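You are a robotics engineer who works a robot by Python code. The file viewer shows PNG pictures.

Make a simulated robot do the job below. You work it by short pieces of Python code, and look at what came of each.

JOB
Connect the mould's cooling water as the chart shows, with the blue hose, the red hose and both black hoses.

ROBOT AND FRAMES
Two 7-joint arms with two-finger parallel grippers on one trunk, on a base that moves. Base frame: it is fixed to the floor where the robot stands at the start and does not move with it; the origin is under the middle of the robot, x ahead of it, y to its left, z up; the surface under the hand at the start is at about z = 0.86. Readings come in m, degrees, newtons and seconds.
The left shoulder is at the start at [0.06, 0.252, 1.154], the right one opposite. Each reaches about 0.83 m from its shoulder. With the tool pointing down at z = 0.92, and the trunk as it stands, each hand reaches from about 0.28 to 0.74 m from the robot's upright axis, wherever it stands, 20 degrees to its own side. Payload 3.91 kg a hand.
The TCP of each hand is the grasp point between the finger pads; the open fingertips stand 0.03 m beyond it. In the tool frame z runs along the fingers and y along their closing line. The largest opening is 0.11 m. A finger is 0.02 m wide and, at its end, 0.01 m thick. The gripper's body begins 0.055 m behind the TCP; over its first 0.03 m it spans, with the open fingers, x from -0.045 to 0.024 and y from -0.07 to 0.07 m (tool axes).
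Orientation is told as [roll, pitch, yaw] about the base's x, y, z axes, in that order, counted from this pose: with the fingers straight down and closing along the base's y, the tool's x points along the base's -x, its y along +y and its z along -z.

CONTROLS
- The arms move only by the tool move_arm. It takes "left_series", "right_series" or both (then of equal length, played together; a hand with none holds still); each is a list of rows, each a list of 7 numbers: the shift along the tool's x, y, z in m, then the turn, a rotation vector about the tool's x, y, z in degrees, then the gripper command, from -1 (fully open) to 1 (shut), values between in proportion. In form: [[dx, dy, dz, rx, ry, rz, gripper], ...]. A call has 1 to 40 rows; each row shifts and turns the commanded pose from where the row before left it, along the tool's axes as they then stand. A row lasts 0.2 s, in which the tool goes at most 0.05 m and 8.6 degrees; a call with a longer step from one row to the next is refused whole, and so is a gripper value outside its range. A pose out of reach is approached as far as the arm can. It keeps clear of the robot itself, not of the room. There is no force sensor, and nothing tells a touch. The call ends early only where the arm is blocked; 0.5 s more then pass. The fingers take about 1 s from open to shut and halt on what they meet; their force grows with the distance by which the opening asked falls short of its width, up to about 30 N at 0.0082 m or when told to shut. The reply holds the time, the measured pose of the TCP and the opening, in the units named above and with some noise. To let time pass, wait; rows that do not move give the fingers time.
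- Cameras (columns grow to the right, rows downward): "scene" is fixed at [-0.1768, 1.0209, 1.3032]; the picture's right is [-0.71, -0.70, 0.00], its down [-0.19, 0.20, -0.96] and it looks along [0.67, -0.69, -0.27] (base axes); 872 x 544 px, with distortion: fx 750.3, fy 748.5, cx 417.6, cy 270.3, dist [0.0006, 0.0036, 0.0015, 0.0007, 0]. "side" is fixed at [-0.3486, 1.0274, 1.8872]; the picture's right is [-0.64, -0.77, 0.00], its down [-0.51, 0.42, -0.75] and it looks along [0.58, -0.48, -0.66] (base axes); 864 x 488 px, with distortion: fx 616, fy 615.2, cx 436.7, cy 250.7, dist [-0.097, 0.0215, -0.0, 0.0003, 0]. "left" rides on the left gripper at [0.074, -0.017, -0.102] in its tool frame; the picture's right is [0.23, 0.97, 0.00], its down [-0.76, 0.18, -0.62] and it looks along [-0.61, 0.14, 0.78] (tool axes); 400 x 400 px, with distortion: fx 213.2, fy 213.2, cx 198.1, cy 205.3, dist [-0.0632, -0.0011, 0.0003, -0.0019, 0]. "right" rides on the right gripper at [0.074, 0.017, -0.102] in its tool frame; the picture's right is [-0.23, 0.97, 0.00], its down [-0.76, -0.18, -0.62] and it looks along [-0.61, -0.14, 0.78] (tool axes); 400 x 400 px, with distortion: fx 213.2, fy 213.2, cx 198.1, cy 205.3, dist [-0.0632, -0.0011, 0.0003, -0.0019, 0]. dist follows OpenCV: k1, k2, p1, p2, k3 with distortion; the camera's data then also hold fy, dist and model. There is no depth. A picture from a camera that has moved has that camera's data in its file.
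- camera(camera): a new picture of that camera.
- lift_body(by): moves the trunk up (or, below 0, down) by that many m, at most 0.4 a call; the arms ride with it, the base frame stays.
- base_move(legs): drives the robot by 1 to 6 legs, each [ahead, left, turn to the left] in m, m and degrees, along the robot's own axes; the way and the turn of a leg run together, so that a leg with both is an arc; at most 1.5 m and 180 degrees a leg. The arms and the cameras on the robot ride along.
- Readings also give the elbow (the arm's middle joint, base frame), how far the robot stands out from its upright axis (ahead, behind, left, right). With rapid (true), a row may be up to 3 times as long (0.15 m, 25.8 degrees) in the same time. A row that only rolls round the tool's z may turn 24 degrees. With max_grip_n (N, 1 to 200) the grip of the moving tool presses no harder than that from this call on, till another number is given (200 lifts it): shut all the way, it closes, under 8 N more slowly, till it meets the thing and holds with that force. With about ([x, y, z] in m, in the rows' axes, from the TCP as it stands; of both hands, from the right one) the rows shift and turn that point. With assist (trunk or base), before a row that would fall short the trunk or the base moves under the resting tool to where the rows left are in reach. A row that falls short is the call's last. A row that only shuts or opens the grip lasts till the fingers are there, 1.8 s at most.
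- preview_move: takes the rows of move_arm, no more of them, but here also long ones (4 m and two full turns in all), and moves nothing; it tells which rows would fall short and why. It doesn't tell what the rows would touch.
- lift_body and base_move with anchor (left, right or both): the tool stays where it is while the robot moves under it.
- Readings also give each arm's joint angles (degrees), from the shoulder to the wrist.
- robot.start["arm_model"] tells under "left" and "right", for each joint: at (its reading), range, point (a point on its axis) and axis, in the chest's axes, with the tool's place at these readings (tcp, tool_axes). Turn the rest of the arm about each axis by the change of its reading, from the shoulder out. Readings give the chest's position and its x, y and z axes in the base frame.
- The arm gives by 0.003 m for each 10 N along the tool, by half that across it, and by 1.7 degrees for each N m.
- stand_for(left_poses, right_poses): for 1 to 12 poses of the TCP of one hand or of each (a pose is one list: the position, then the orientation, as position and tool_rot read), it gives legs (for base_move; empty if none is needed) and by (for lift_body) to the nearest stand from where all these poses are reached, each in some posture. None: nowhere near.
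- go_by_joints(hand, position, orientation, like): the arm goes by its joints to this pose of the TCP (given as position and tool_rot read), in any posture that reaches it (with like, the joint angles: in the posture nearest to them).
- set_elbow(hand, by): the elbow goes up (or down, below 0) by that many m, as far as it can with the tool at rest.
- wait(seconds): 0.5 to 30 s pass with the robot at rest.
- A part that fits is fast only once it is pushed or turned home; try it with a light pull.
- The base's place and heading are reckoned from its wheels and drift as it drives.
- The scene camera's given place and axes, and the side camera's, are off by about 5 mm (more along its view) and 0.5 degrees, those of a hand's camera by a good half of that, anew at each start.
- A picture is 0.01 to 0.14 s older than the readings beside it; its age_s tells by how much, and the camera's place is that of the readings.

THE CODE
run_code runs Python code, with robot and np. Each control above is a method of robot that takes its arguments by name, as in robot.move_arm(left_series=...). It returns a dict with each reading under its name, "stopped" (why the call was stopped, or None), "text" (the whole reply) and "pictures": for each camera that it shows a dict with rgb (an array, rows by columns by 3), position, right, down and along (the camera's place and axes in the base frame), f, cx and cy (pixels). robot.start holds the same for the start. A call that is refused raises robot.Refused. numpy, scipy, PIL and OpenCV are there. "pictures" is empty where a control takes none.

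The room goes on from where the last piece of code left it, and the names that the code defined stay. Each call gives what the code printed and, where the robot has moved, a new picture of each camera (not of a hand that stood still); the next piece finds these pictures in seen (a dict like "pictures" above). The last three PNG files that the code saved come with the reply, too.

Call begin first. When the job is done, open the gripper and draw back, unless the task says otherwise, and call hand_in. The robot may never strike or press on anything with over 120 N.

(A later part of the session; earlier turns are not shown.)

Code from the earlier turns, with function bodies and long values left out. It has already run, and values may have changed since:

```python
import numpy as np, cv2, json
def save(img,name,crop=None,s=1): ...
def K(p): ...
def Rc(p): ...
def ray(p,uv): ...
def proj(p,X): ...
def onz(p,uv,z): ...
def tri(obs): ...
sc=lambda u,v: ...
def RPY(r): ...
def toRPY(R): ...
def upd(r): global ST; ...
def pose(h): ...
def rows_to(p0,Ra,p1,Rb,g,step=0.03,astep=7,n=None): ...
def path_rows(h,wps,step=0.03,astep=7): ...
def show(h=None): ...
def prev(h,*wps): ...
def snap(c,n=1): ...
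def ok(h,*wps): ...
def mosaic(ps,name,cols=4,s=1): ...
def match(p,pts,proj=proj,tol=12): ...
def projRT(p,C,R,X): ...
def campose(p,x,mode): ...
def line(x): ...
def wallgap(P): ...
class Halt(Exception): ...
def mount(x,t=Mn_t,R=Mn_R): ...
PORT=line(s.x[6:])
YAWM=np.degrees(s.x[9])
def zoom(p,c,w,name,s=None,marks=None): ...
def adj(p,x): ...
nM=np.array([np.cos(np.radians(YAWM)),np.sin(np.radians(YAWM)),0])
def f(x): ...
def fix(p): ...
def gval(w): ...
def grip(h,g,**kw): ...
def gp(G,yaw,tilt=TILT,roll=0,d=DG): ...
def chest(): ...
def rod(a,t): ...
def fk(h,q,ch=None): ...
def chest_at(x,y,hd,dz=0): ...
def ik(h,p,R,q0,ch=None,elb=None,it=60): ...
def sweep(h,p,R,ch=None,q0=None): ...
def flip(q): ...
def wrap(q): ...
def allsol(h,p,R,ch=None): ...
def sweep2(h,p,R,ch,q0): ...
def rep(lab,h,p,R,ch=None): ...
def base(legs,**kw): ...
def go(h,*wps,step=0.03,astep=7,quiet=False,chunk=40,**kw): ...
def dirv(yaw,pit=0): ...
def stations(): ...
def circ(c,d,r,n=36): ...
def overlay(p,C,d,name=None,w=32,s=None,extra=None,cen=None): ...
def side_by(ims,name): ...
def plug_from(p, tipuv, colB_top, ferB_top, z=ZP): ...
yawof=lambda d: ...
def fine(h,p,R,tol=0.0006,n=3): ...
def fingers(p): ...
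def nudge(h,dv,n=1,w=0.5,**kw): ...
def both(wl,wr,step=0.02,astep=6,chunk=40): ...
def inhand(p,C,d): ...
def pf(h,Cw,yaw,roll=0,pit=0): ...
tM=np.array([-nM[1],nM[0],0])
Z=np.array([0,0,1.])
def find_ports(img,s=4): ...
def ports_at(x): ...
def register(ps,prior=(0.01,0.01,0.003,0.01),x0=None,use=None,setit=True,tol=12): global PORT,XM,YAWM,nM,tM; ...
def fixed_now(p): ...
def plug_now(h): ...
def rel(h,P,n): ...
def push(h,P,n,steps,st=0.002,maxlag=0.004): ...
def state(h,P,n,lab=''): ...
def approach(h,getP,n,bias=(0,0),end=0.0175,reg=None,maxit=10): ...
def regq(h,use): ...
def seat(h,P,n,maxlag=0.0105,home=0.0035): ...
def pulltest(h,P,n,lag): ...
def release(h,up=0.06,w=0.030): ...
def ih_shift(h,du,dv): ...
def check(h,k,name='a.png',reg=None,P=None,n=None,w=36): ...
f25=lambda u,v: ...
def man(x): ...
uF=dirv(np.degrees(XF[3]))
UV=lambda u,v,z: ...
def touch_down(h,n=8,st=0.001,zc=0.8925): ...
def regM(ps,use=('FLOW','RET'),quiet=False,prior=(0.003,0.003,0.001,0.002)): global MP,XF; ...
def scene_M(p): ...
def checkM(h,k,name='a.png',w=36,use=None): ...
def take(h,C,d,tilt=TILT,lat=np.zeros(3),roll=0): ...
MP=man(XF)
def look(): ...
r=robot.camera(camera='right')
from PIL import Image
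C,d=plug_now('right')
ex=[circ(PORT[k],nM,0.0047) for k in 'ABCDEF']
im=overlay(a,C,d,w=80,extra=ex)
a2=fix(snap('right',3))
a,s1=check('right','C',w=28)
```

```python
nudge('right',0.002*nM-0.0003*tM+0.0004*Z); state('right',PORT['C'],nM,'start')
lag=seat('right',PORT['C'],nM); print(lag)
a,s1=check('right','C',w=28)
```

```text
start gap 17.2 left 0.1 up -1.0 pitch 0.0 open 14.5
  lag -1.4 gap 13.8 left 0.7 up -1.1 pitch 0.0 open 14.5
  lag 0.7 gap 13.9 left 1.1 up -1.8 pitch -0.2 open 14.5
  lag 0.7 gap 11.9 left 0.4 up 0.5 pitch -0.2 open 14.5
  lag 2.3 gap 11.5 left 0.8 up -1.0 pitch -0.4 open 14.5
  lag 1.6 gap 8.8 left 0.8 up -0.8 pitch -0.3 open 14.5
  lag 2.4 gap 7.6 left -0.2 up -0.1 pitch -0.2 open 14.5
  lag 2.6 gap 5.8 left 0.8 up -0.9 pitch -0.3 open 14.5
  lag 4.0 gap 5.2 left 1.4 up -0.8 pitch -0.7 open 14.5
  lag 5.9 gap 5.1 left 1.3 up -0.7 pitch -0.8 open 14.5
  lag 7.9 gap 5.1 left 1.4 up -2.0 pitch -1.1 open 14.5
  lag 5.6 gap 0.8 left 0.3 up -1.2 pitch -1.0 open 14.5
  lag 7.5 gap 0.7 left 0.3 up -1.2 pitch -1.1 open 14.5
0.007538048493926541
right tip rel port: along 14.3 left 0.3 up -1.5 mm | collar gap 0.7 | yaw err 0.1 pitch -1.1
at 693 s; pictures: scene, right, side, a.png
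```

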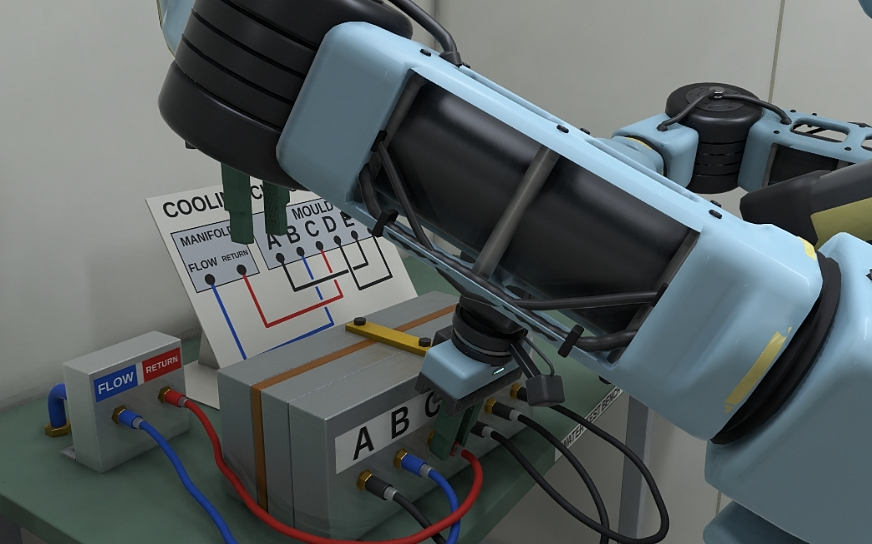

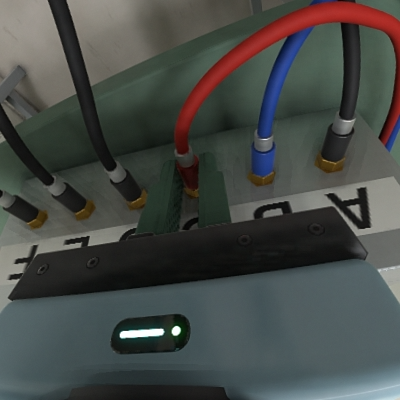

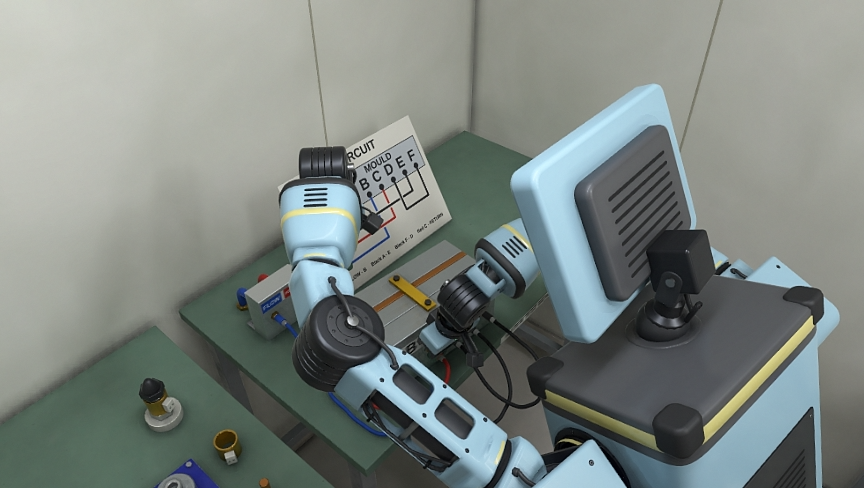

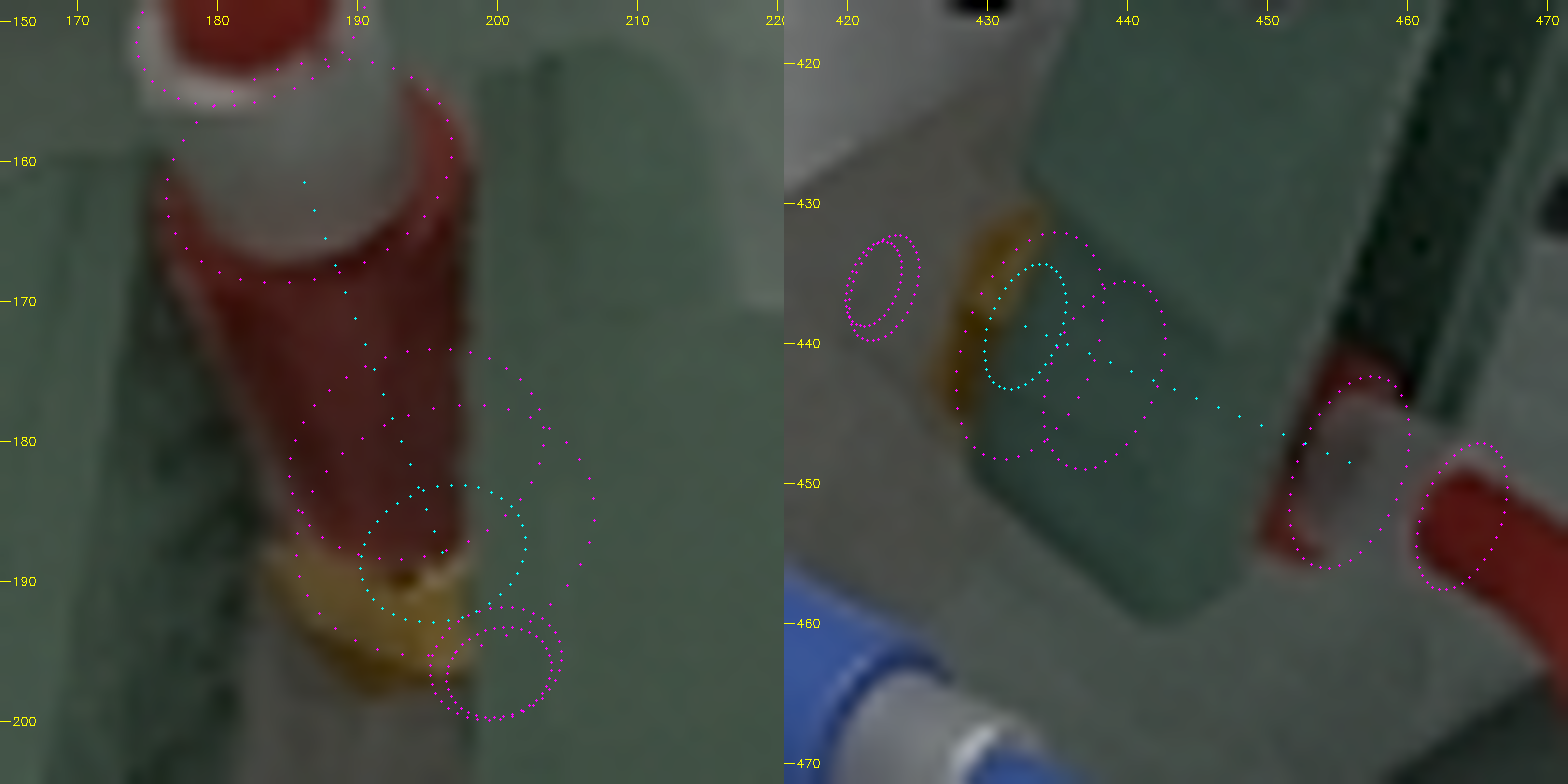

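```python
held=pulltest('right',PORT['C'],nM,lag)
```

```text
home gap 0.7 left 0.3 up -1.2 pitch -1.1 open 14.5
  neutral gap 0.8 left 0.4 up -1.2 pitch -0.4 open 14.5
  pull 4mm gap 0.4 left -0.2 up -1.2 pitch 0.2 open 14.5
  neutral gap 0.4 left -0.2 up -1.2 pitch -0.1 open 14.5
held
at 696 s; pictures: scene, side
```

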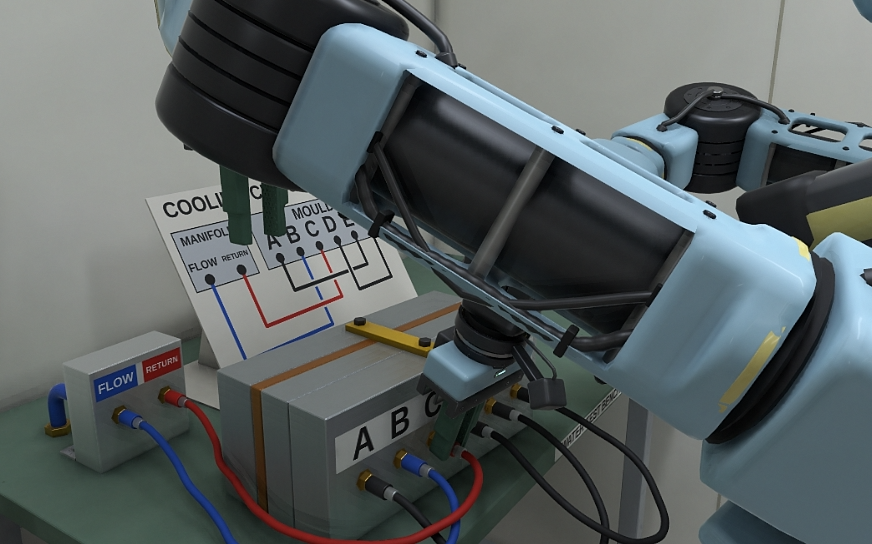

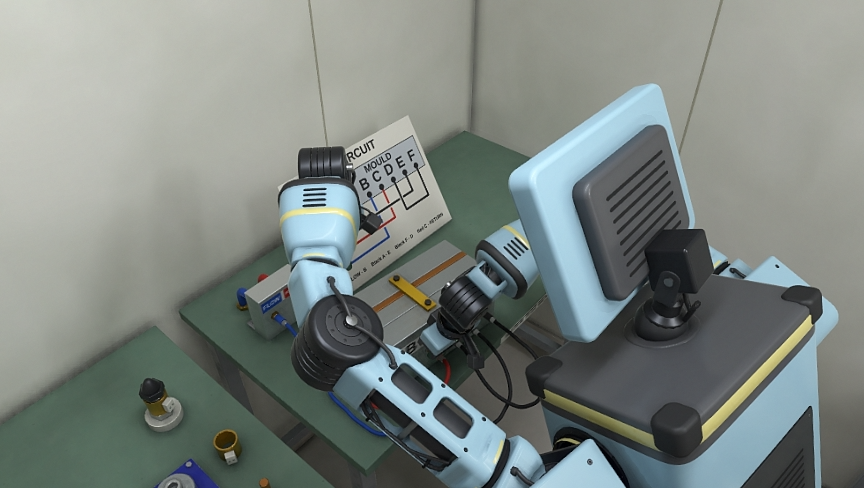

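```python
release('right')
p,R=pose('right')
W=[(p+[-0.01,0,0.04],R),(np.array([0.21,0.46,1.10]),R)]
if ok('right',*W): go('right',*W,step=0.02)
s1=snap('scene',4); sn=fixed_now(s1); sm=scene_M(s1)
side_by([overlay(sn,PORT[k],nM,w=28,s=7) for k in 'ABCD'],'a.png')
side_by([overlay(sn,PORT[k],nM,w=28,s=7) for k in 'EF']+[overlay(sm,MP[k],uF,w=28,s=7) for k in ('FLOW','RET')],'b.png')
r=snap('right',3)
Image.fromarray(zoom(r,(200,130),(200,130),None,3)).save('c.png')
```

```text
right opening 0.0302
right [0.2423, 0.5216, 0.9982] [0.0, -19.8, 4.0] open 0.0302 q [132.5, 0.4, -103.5, 97.0, 85.9, -75.7, 94.3] elb [0.1653, 0.2166, 1.2493]
right [0.2082, 0.459, 1.1008] [0.0, -19.8, 4.0] open 0.0302 q [142.2, 12.6, -94.5, 109.2, 95.8, -83.7, 92.9] elb [0.1423, 0.1455, 1.3003]
Traceback (most recent call last):
  File "code104", line 5, in <module>
    s1=snap('scene',4); sn=fixed_now(s1); sm=scene_M(s1)
                                             ~~~~~~~^^^^
  File "code62", line 12, in scene_M
    q=fix(p);q['position']=np.array(q['position'])+(MP['FLOW']+MP['RET']-W['FLOW']-W['RET'])/2;return q
                                                                         ~^^^^^^^^
TypeError: list indices must be integers or slices, not str
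at 702 s; pictures: scene, right, side
```

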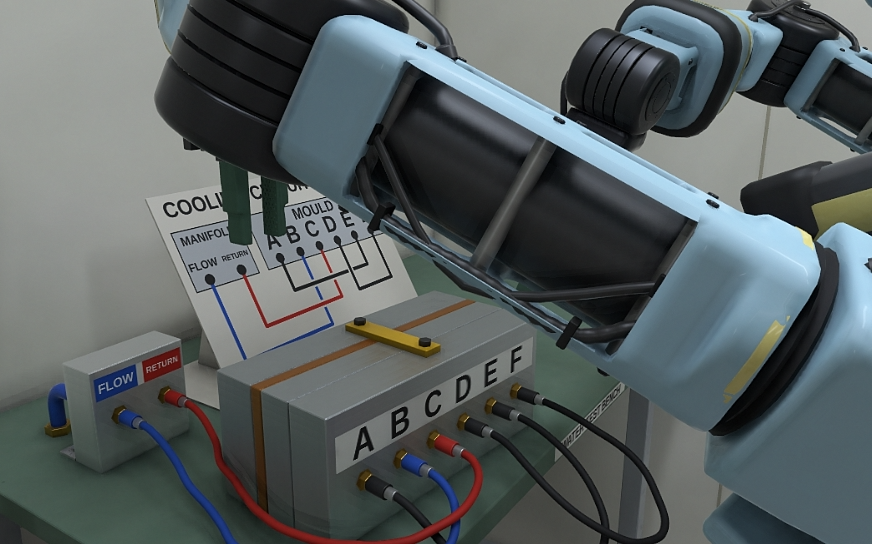

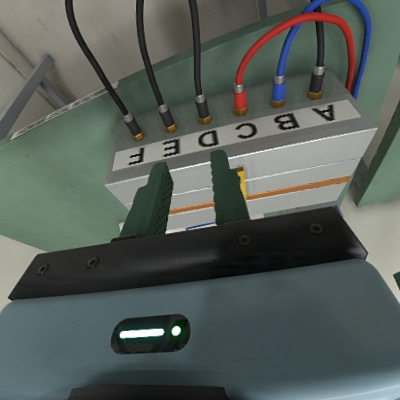

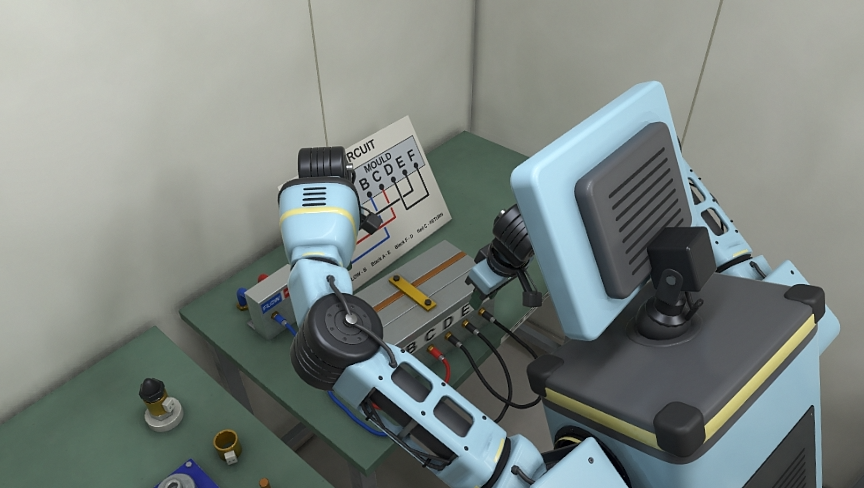

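```python
grip('right',-1); grip('left',-1)
p,R=pose('right')
wp=(np.array([0.16,0.43,1.12]),R)
if ok('right',wp): go('right',wp,step=0.02)
s1=snap('scene',4); sn=fixed_now(s1)
side_by([overlay(sn,PORT[k],nM,w=26,s=6) for k in 'ABCDEF'],'a.png')
side_by([zoom(s1,(150,405),55,None,6),zoom(s1,(455,440),(110,55),None,6)],'b.png')
r=snap('right',3)
Image.fromarray(zoom(r,(200,130),(200,130),None,3)).save('c.png')
```

```text
right opening 0.1101
left opening 0.1099
right [0.1609, 0.4312, 1.1207] [0.1, -19.7, 3.9] open 0.1101 q [146.7, 17.1, -91.4, 119.2, 100.5, -85.1, 98.5] elb [0.1236, 0.1188, 1.3245]
at 706 s; pictures: scene, right, left, side, a.png, b.png, c.png
```

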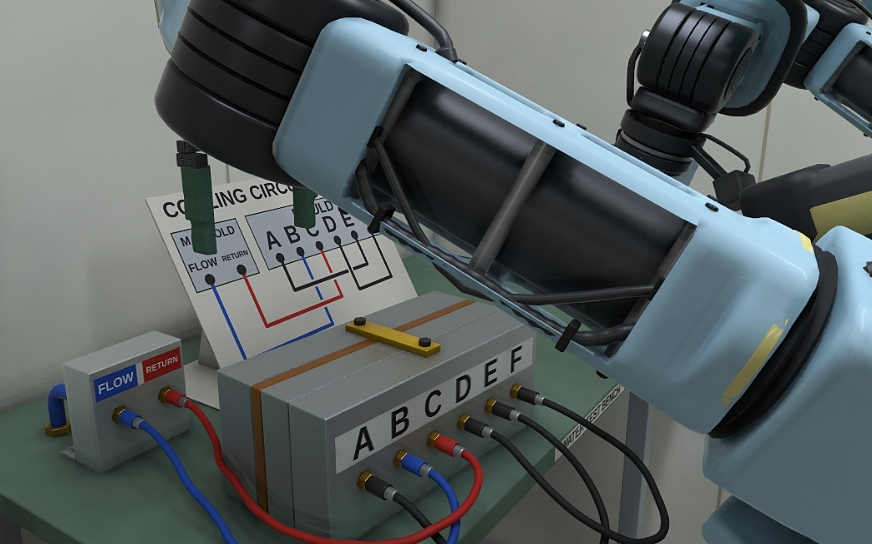

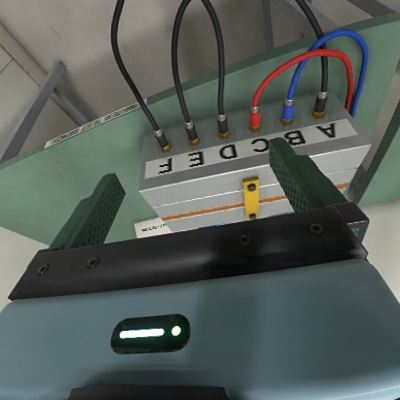

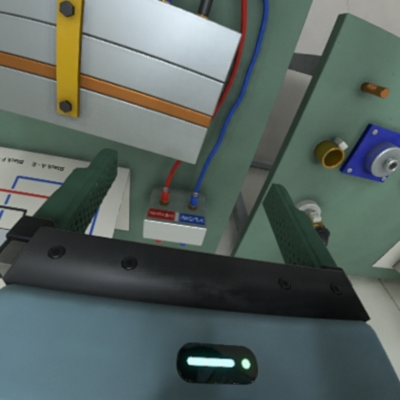

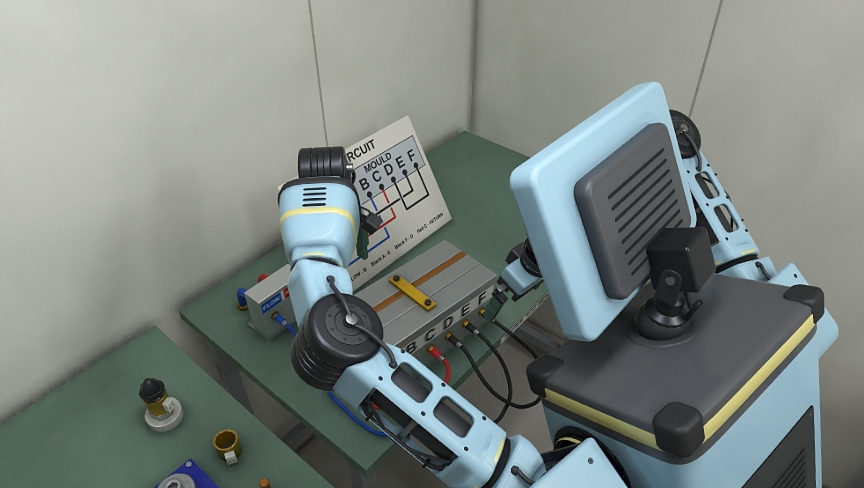

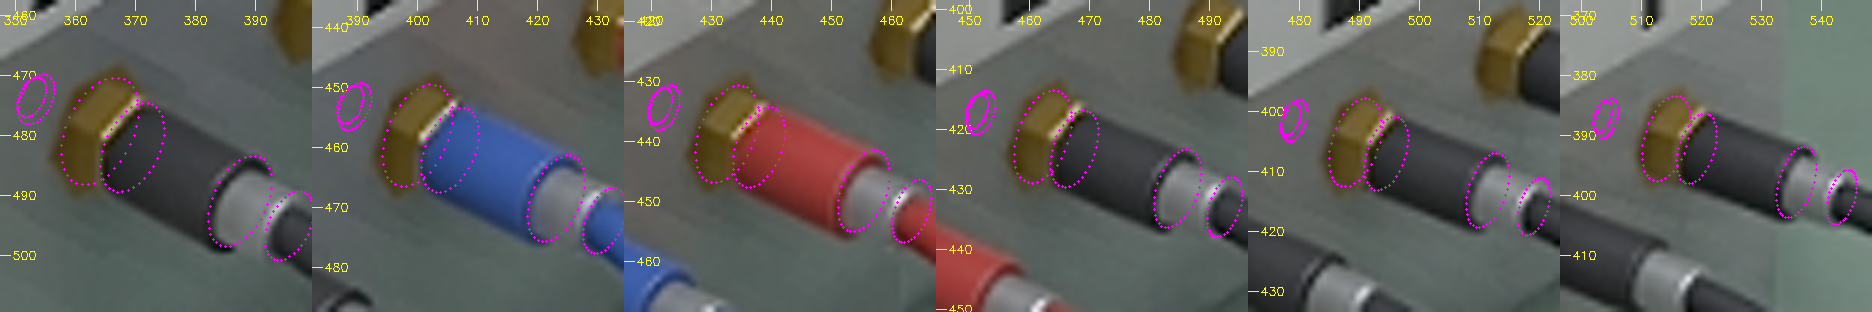

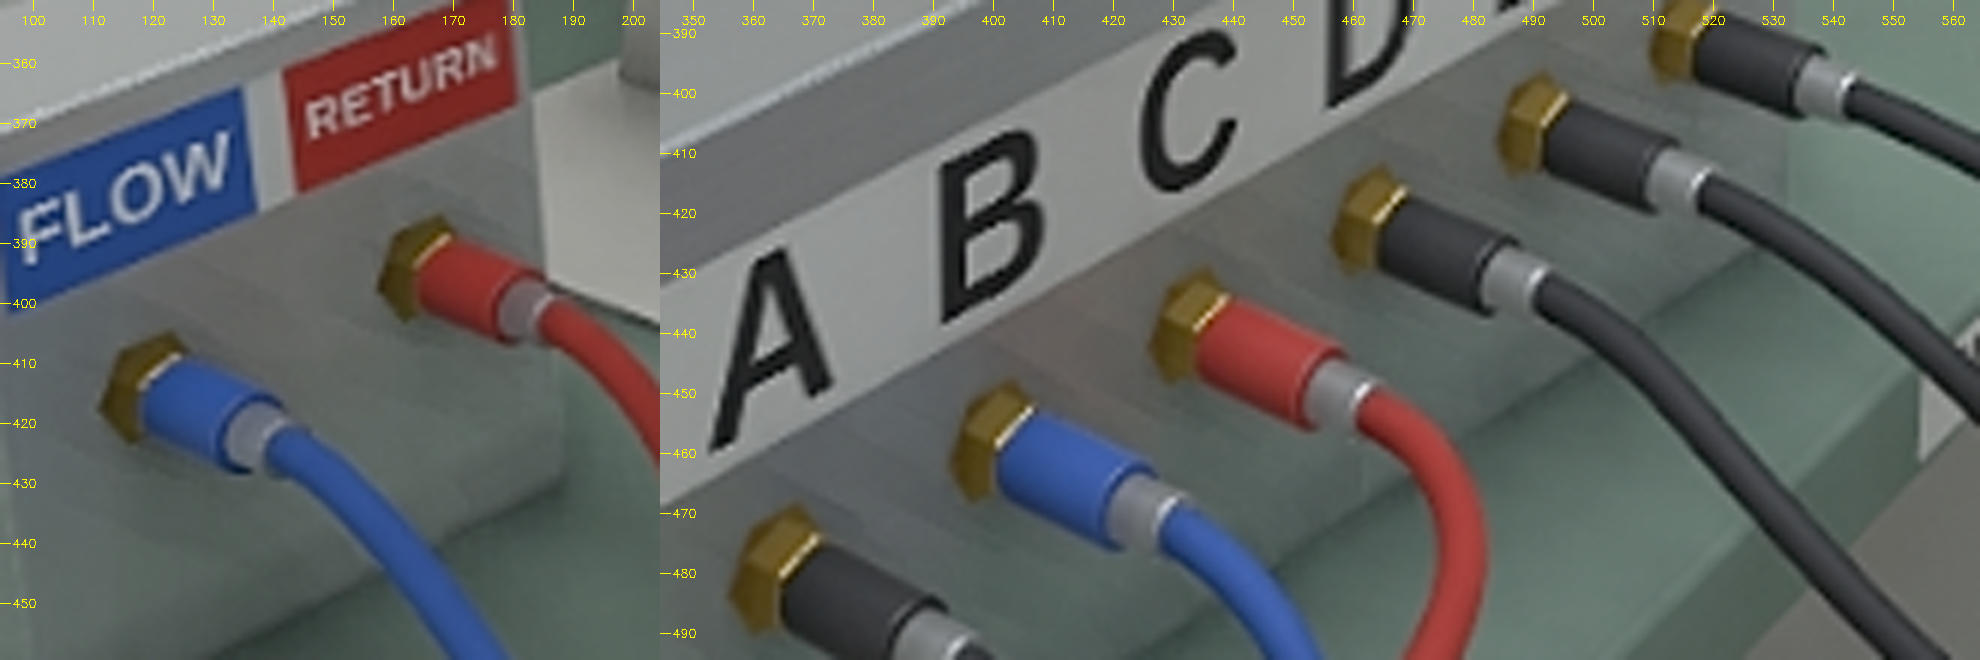

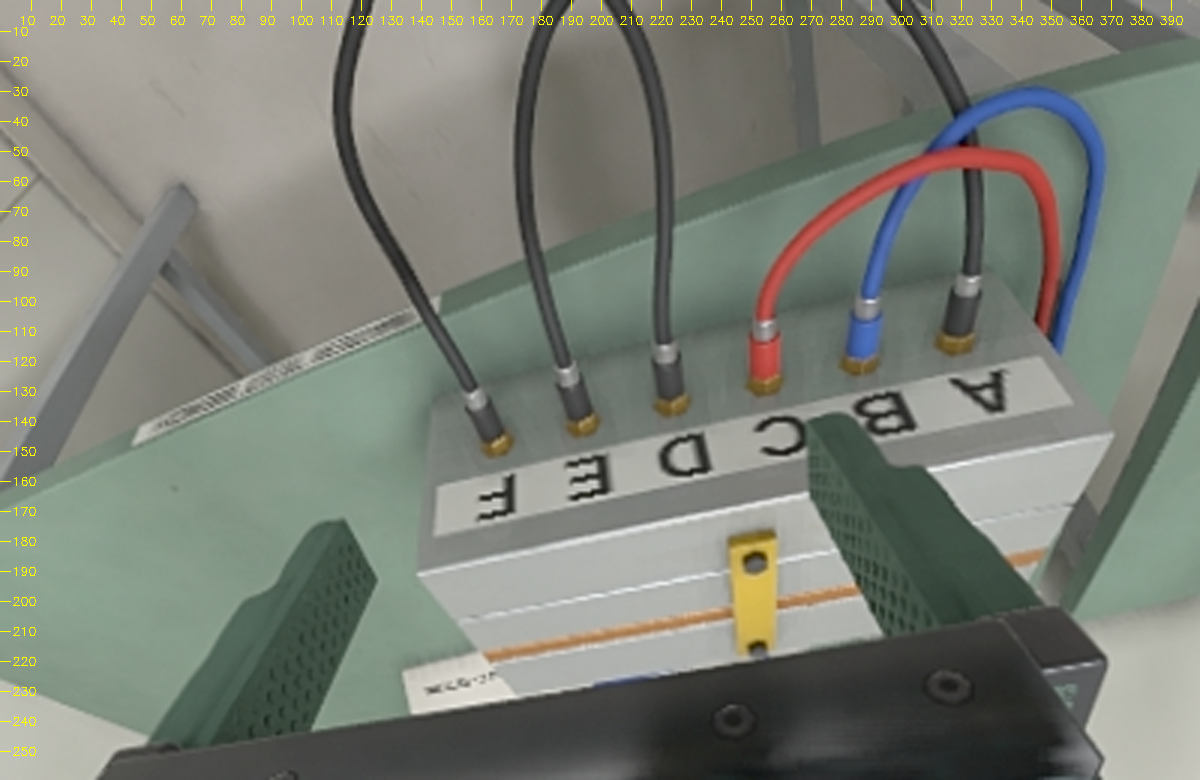

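```python
wp=(np.array([0.27,0.70,1.19]),[0,0,10])
if ok('left',wp): go('left',wp,step=0.02)
p,R=pose('right')
wp=(np.array([0.16,0.43,1.13]),[0,5,4])
if ok('right',wp): go('right',wp,step=0.02)
upd(robot.wait(seconds=3))
sd=snap('side',3)
Image.fromarray(zoom(sd,(365,210),105,None,5)).save('a.png')
r=snap('right',3)
Image.fromarray(zoom(r,(200,130),(200,130),None,3)).save('b.png')
```

```text
left [0.2703, 0.7007, 1.1915] [0.0, 0.0, 10.2] open 0.1099 q [153.3, 43.7, -105.1, 92.6, -62.3, 100.8, -122.4] elb [0.049, 0.9032, 1.3107]
right [0.159, 0.4312, 1.1305] [0.0, 5.0, 3.9] open 0.1101 q [139.5, 16.3, -88.0, 103.7, 119.9, -93.2, 85.3] elb [0.1436, 0.1246, 1.2937]
at 713 s; pictures: scene, right, left, side, a.png, b.png
```

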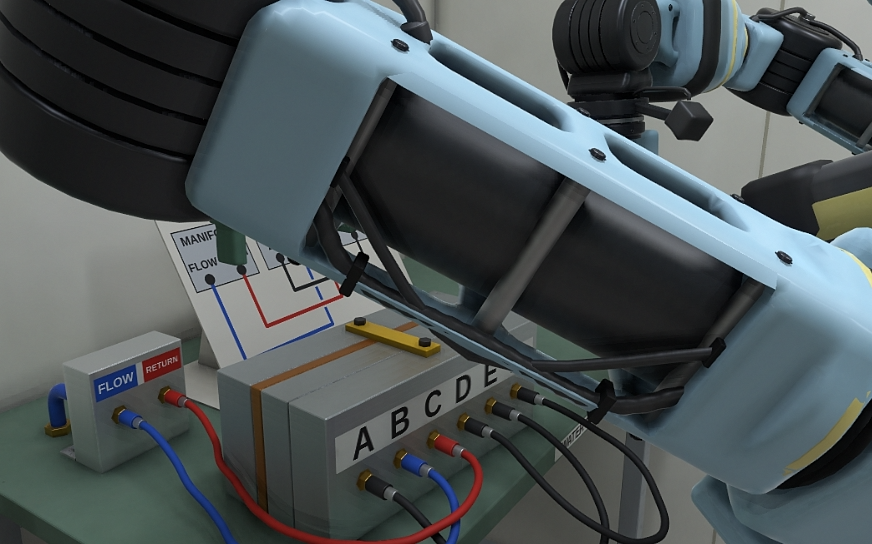

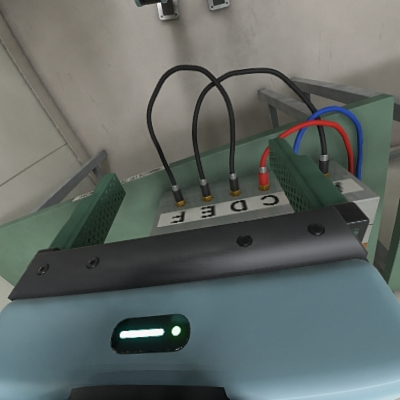

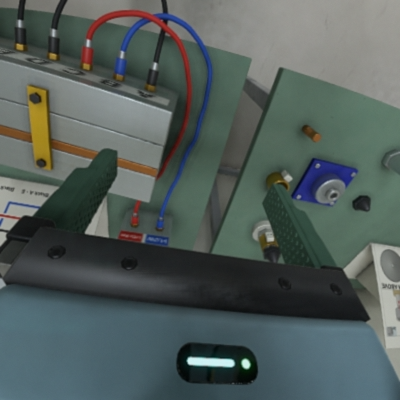

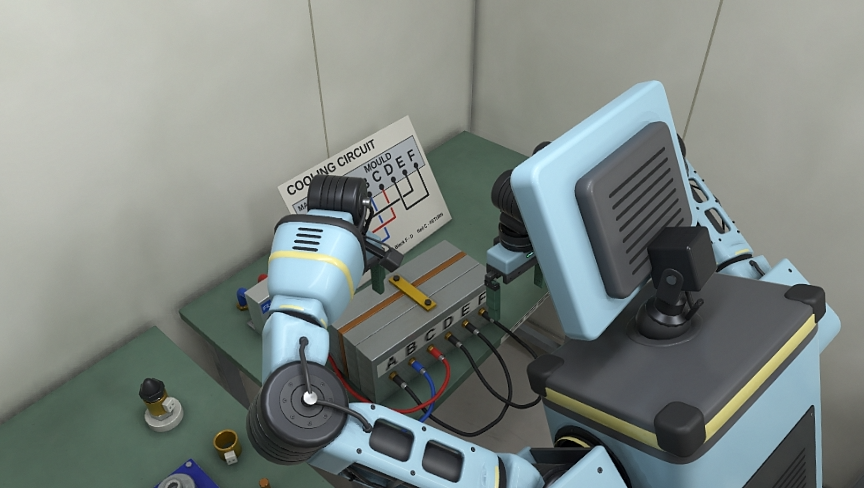

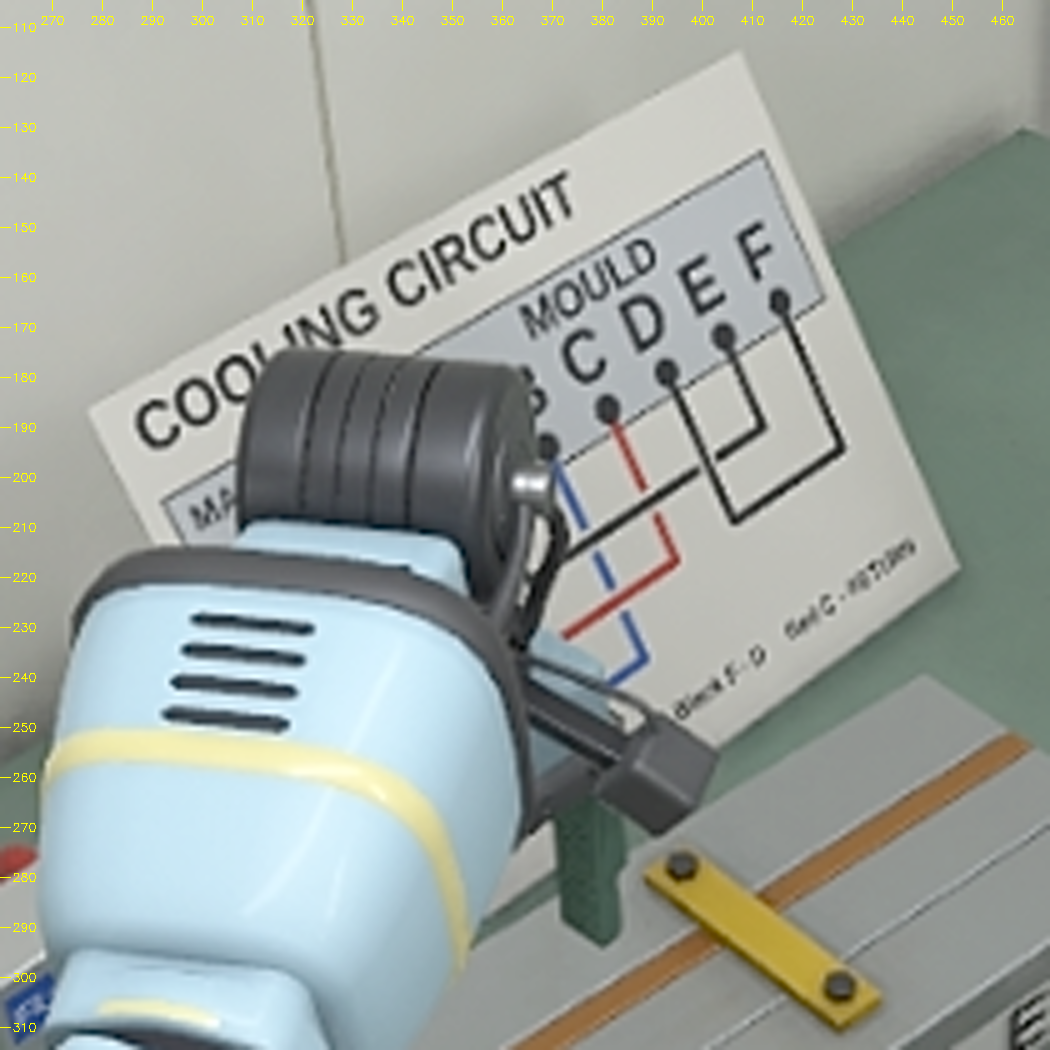

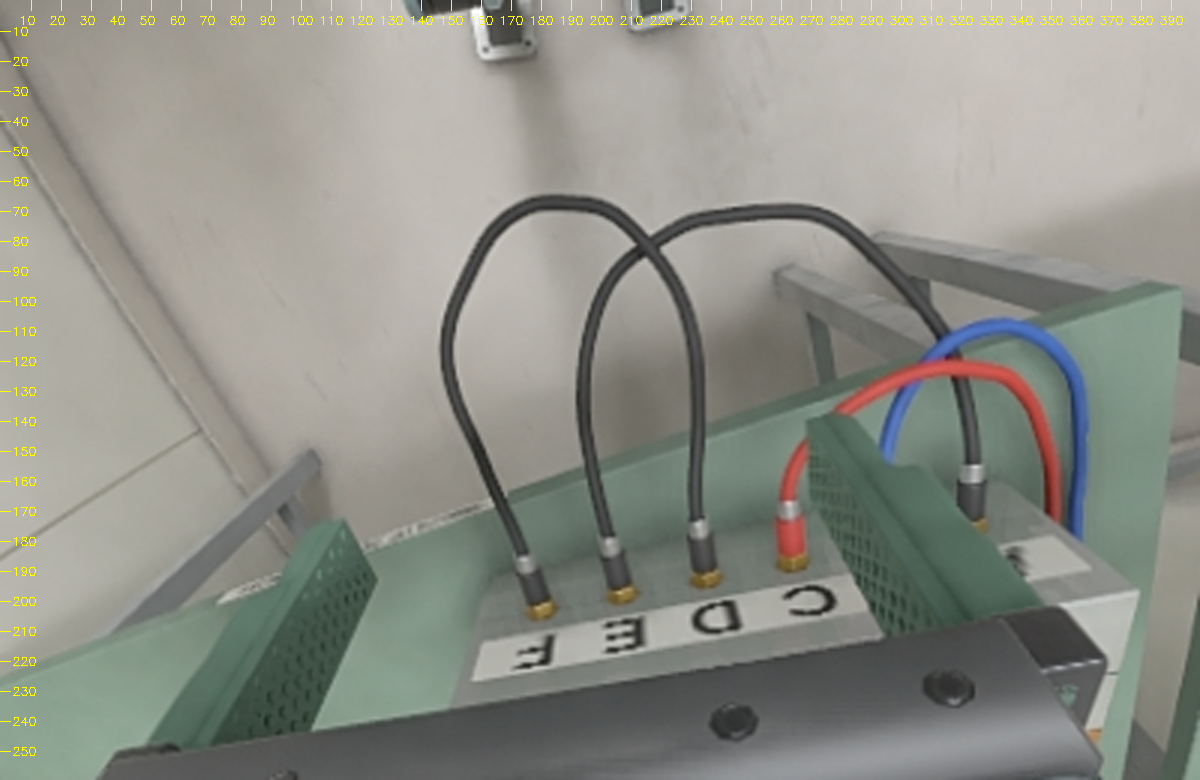

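Request:
hand_in()

```text
Handed in.
```

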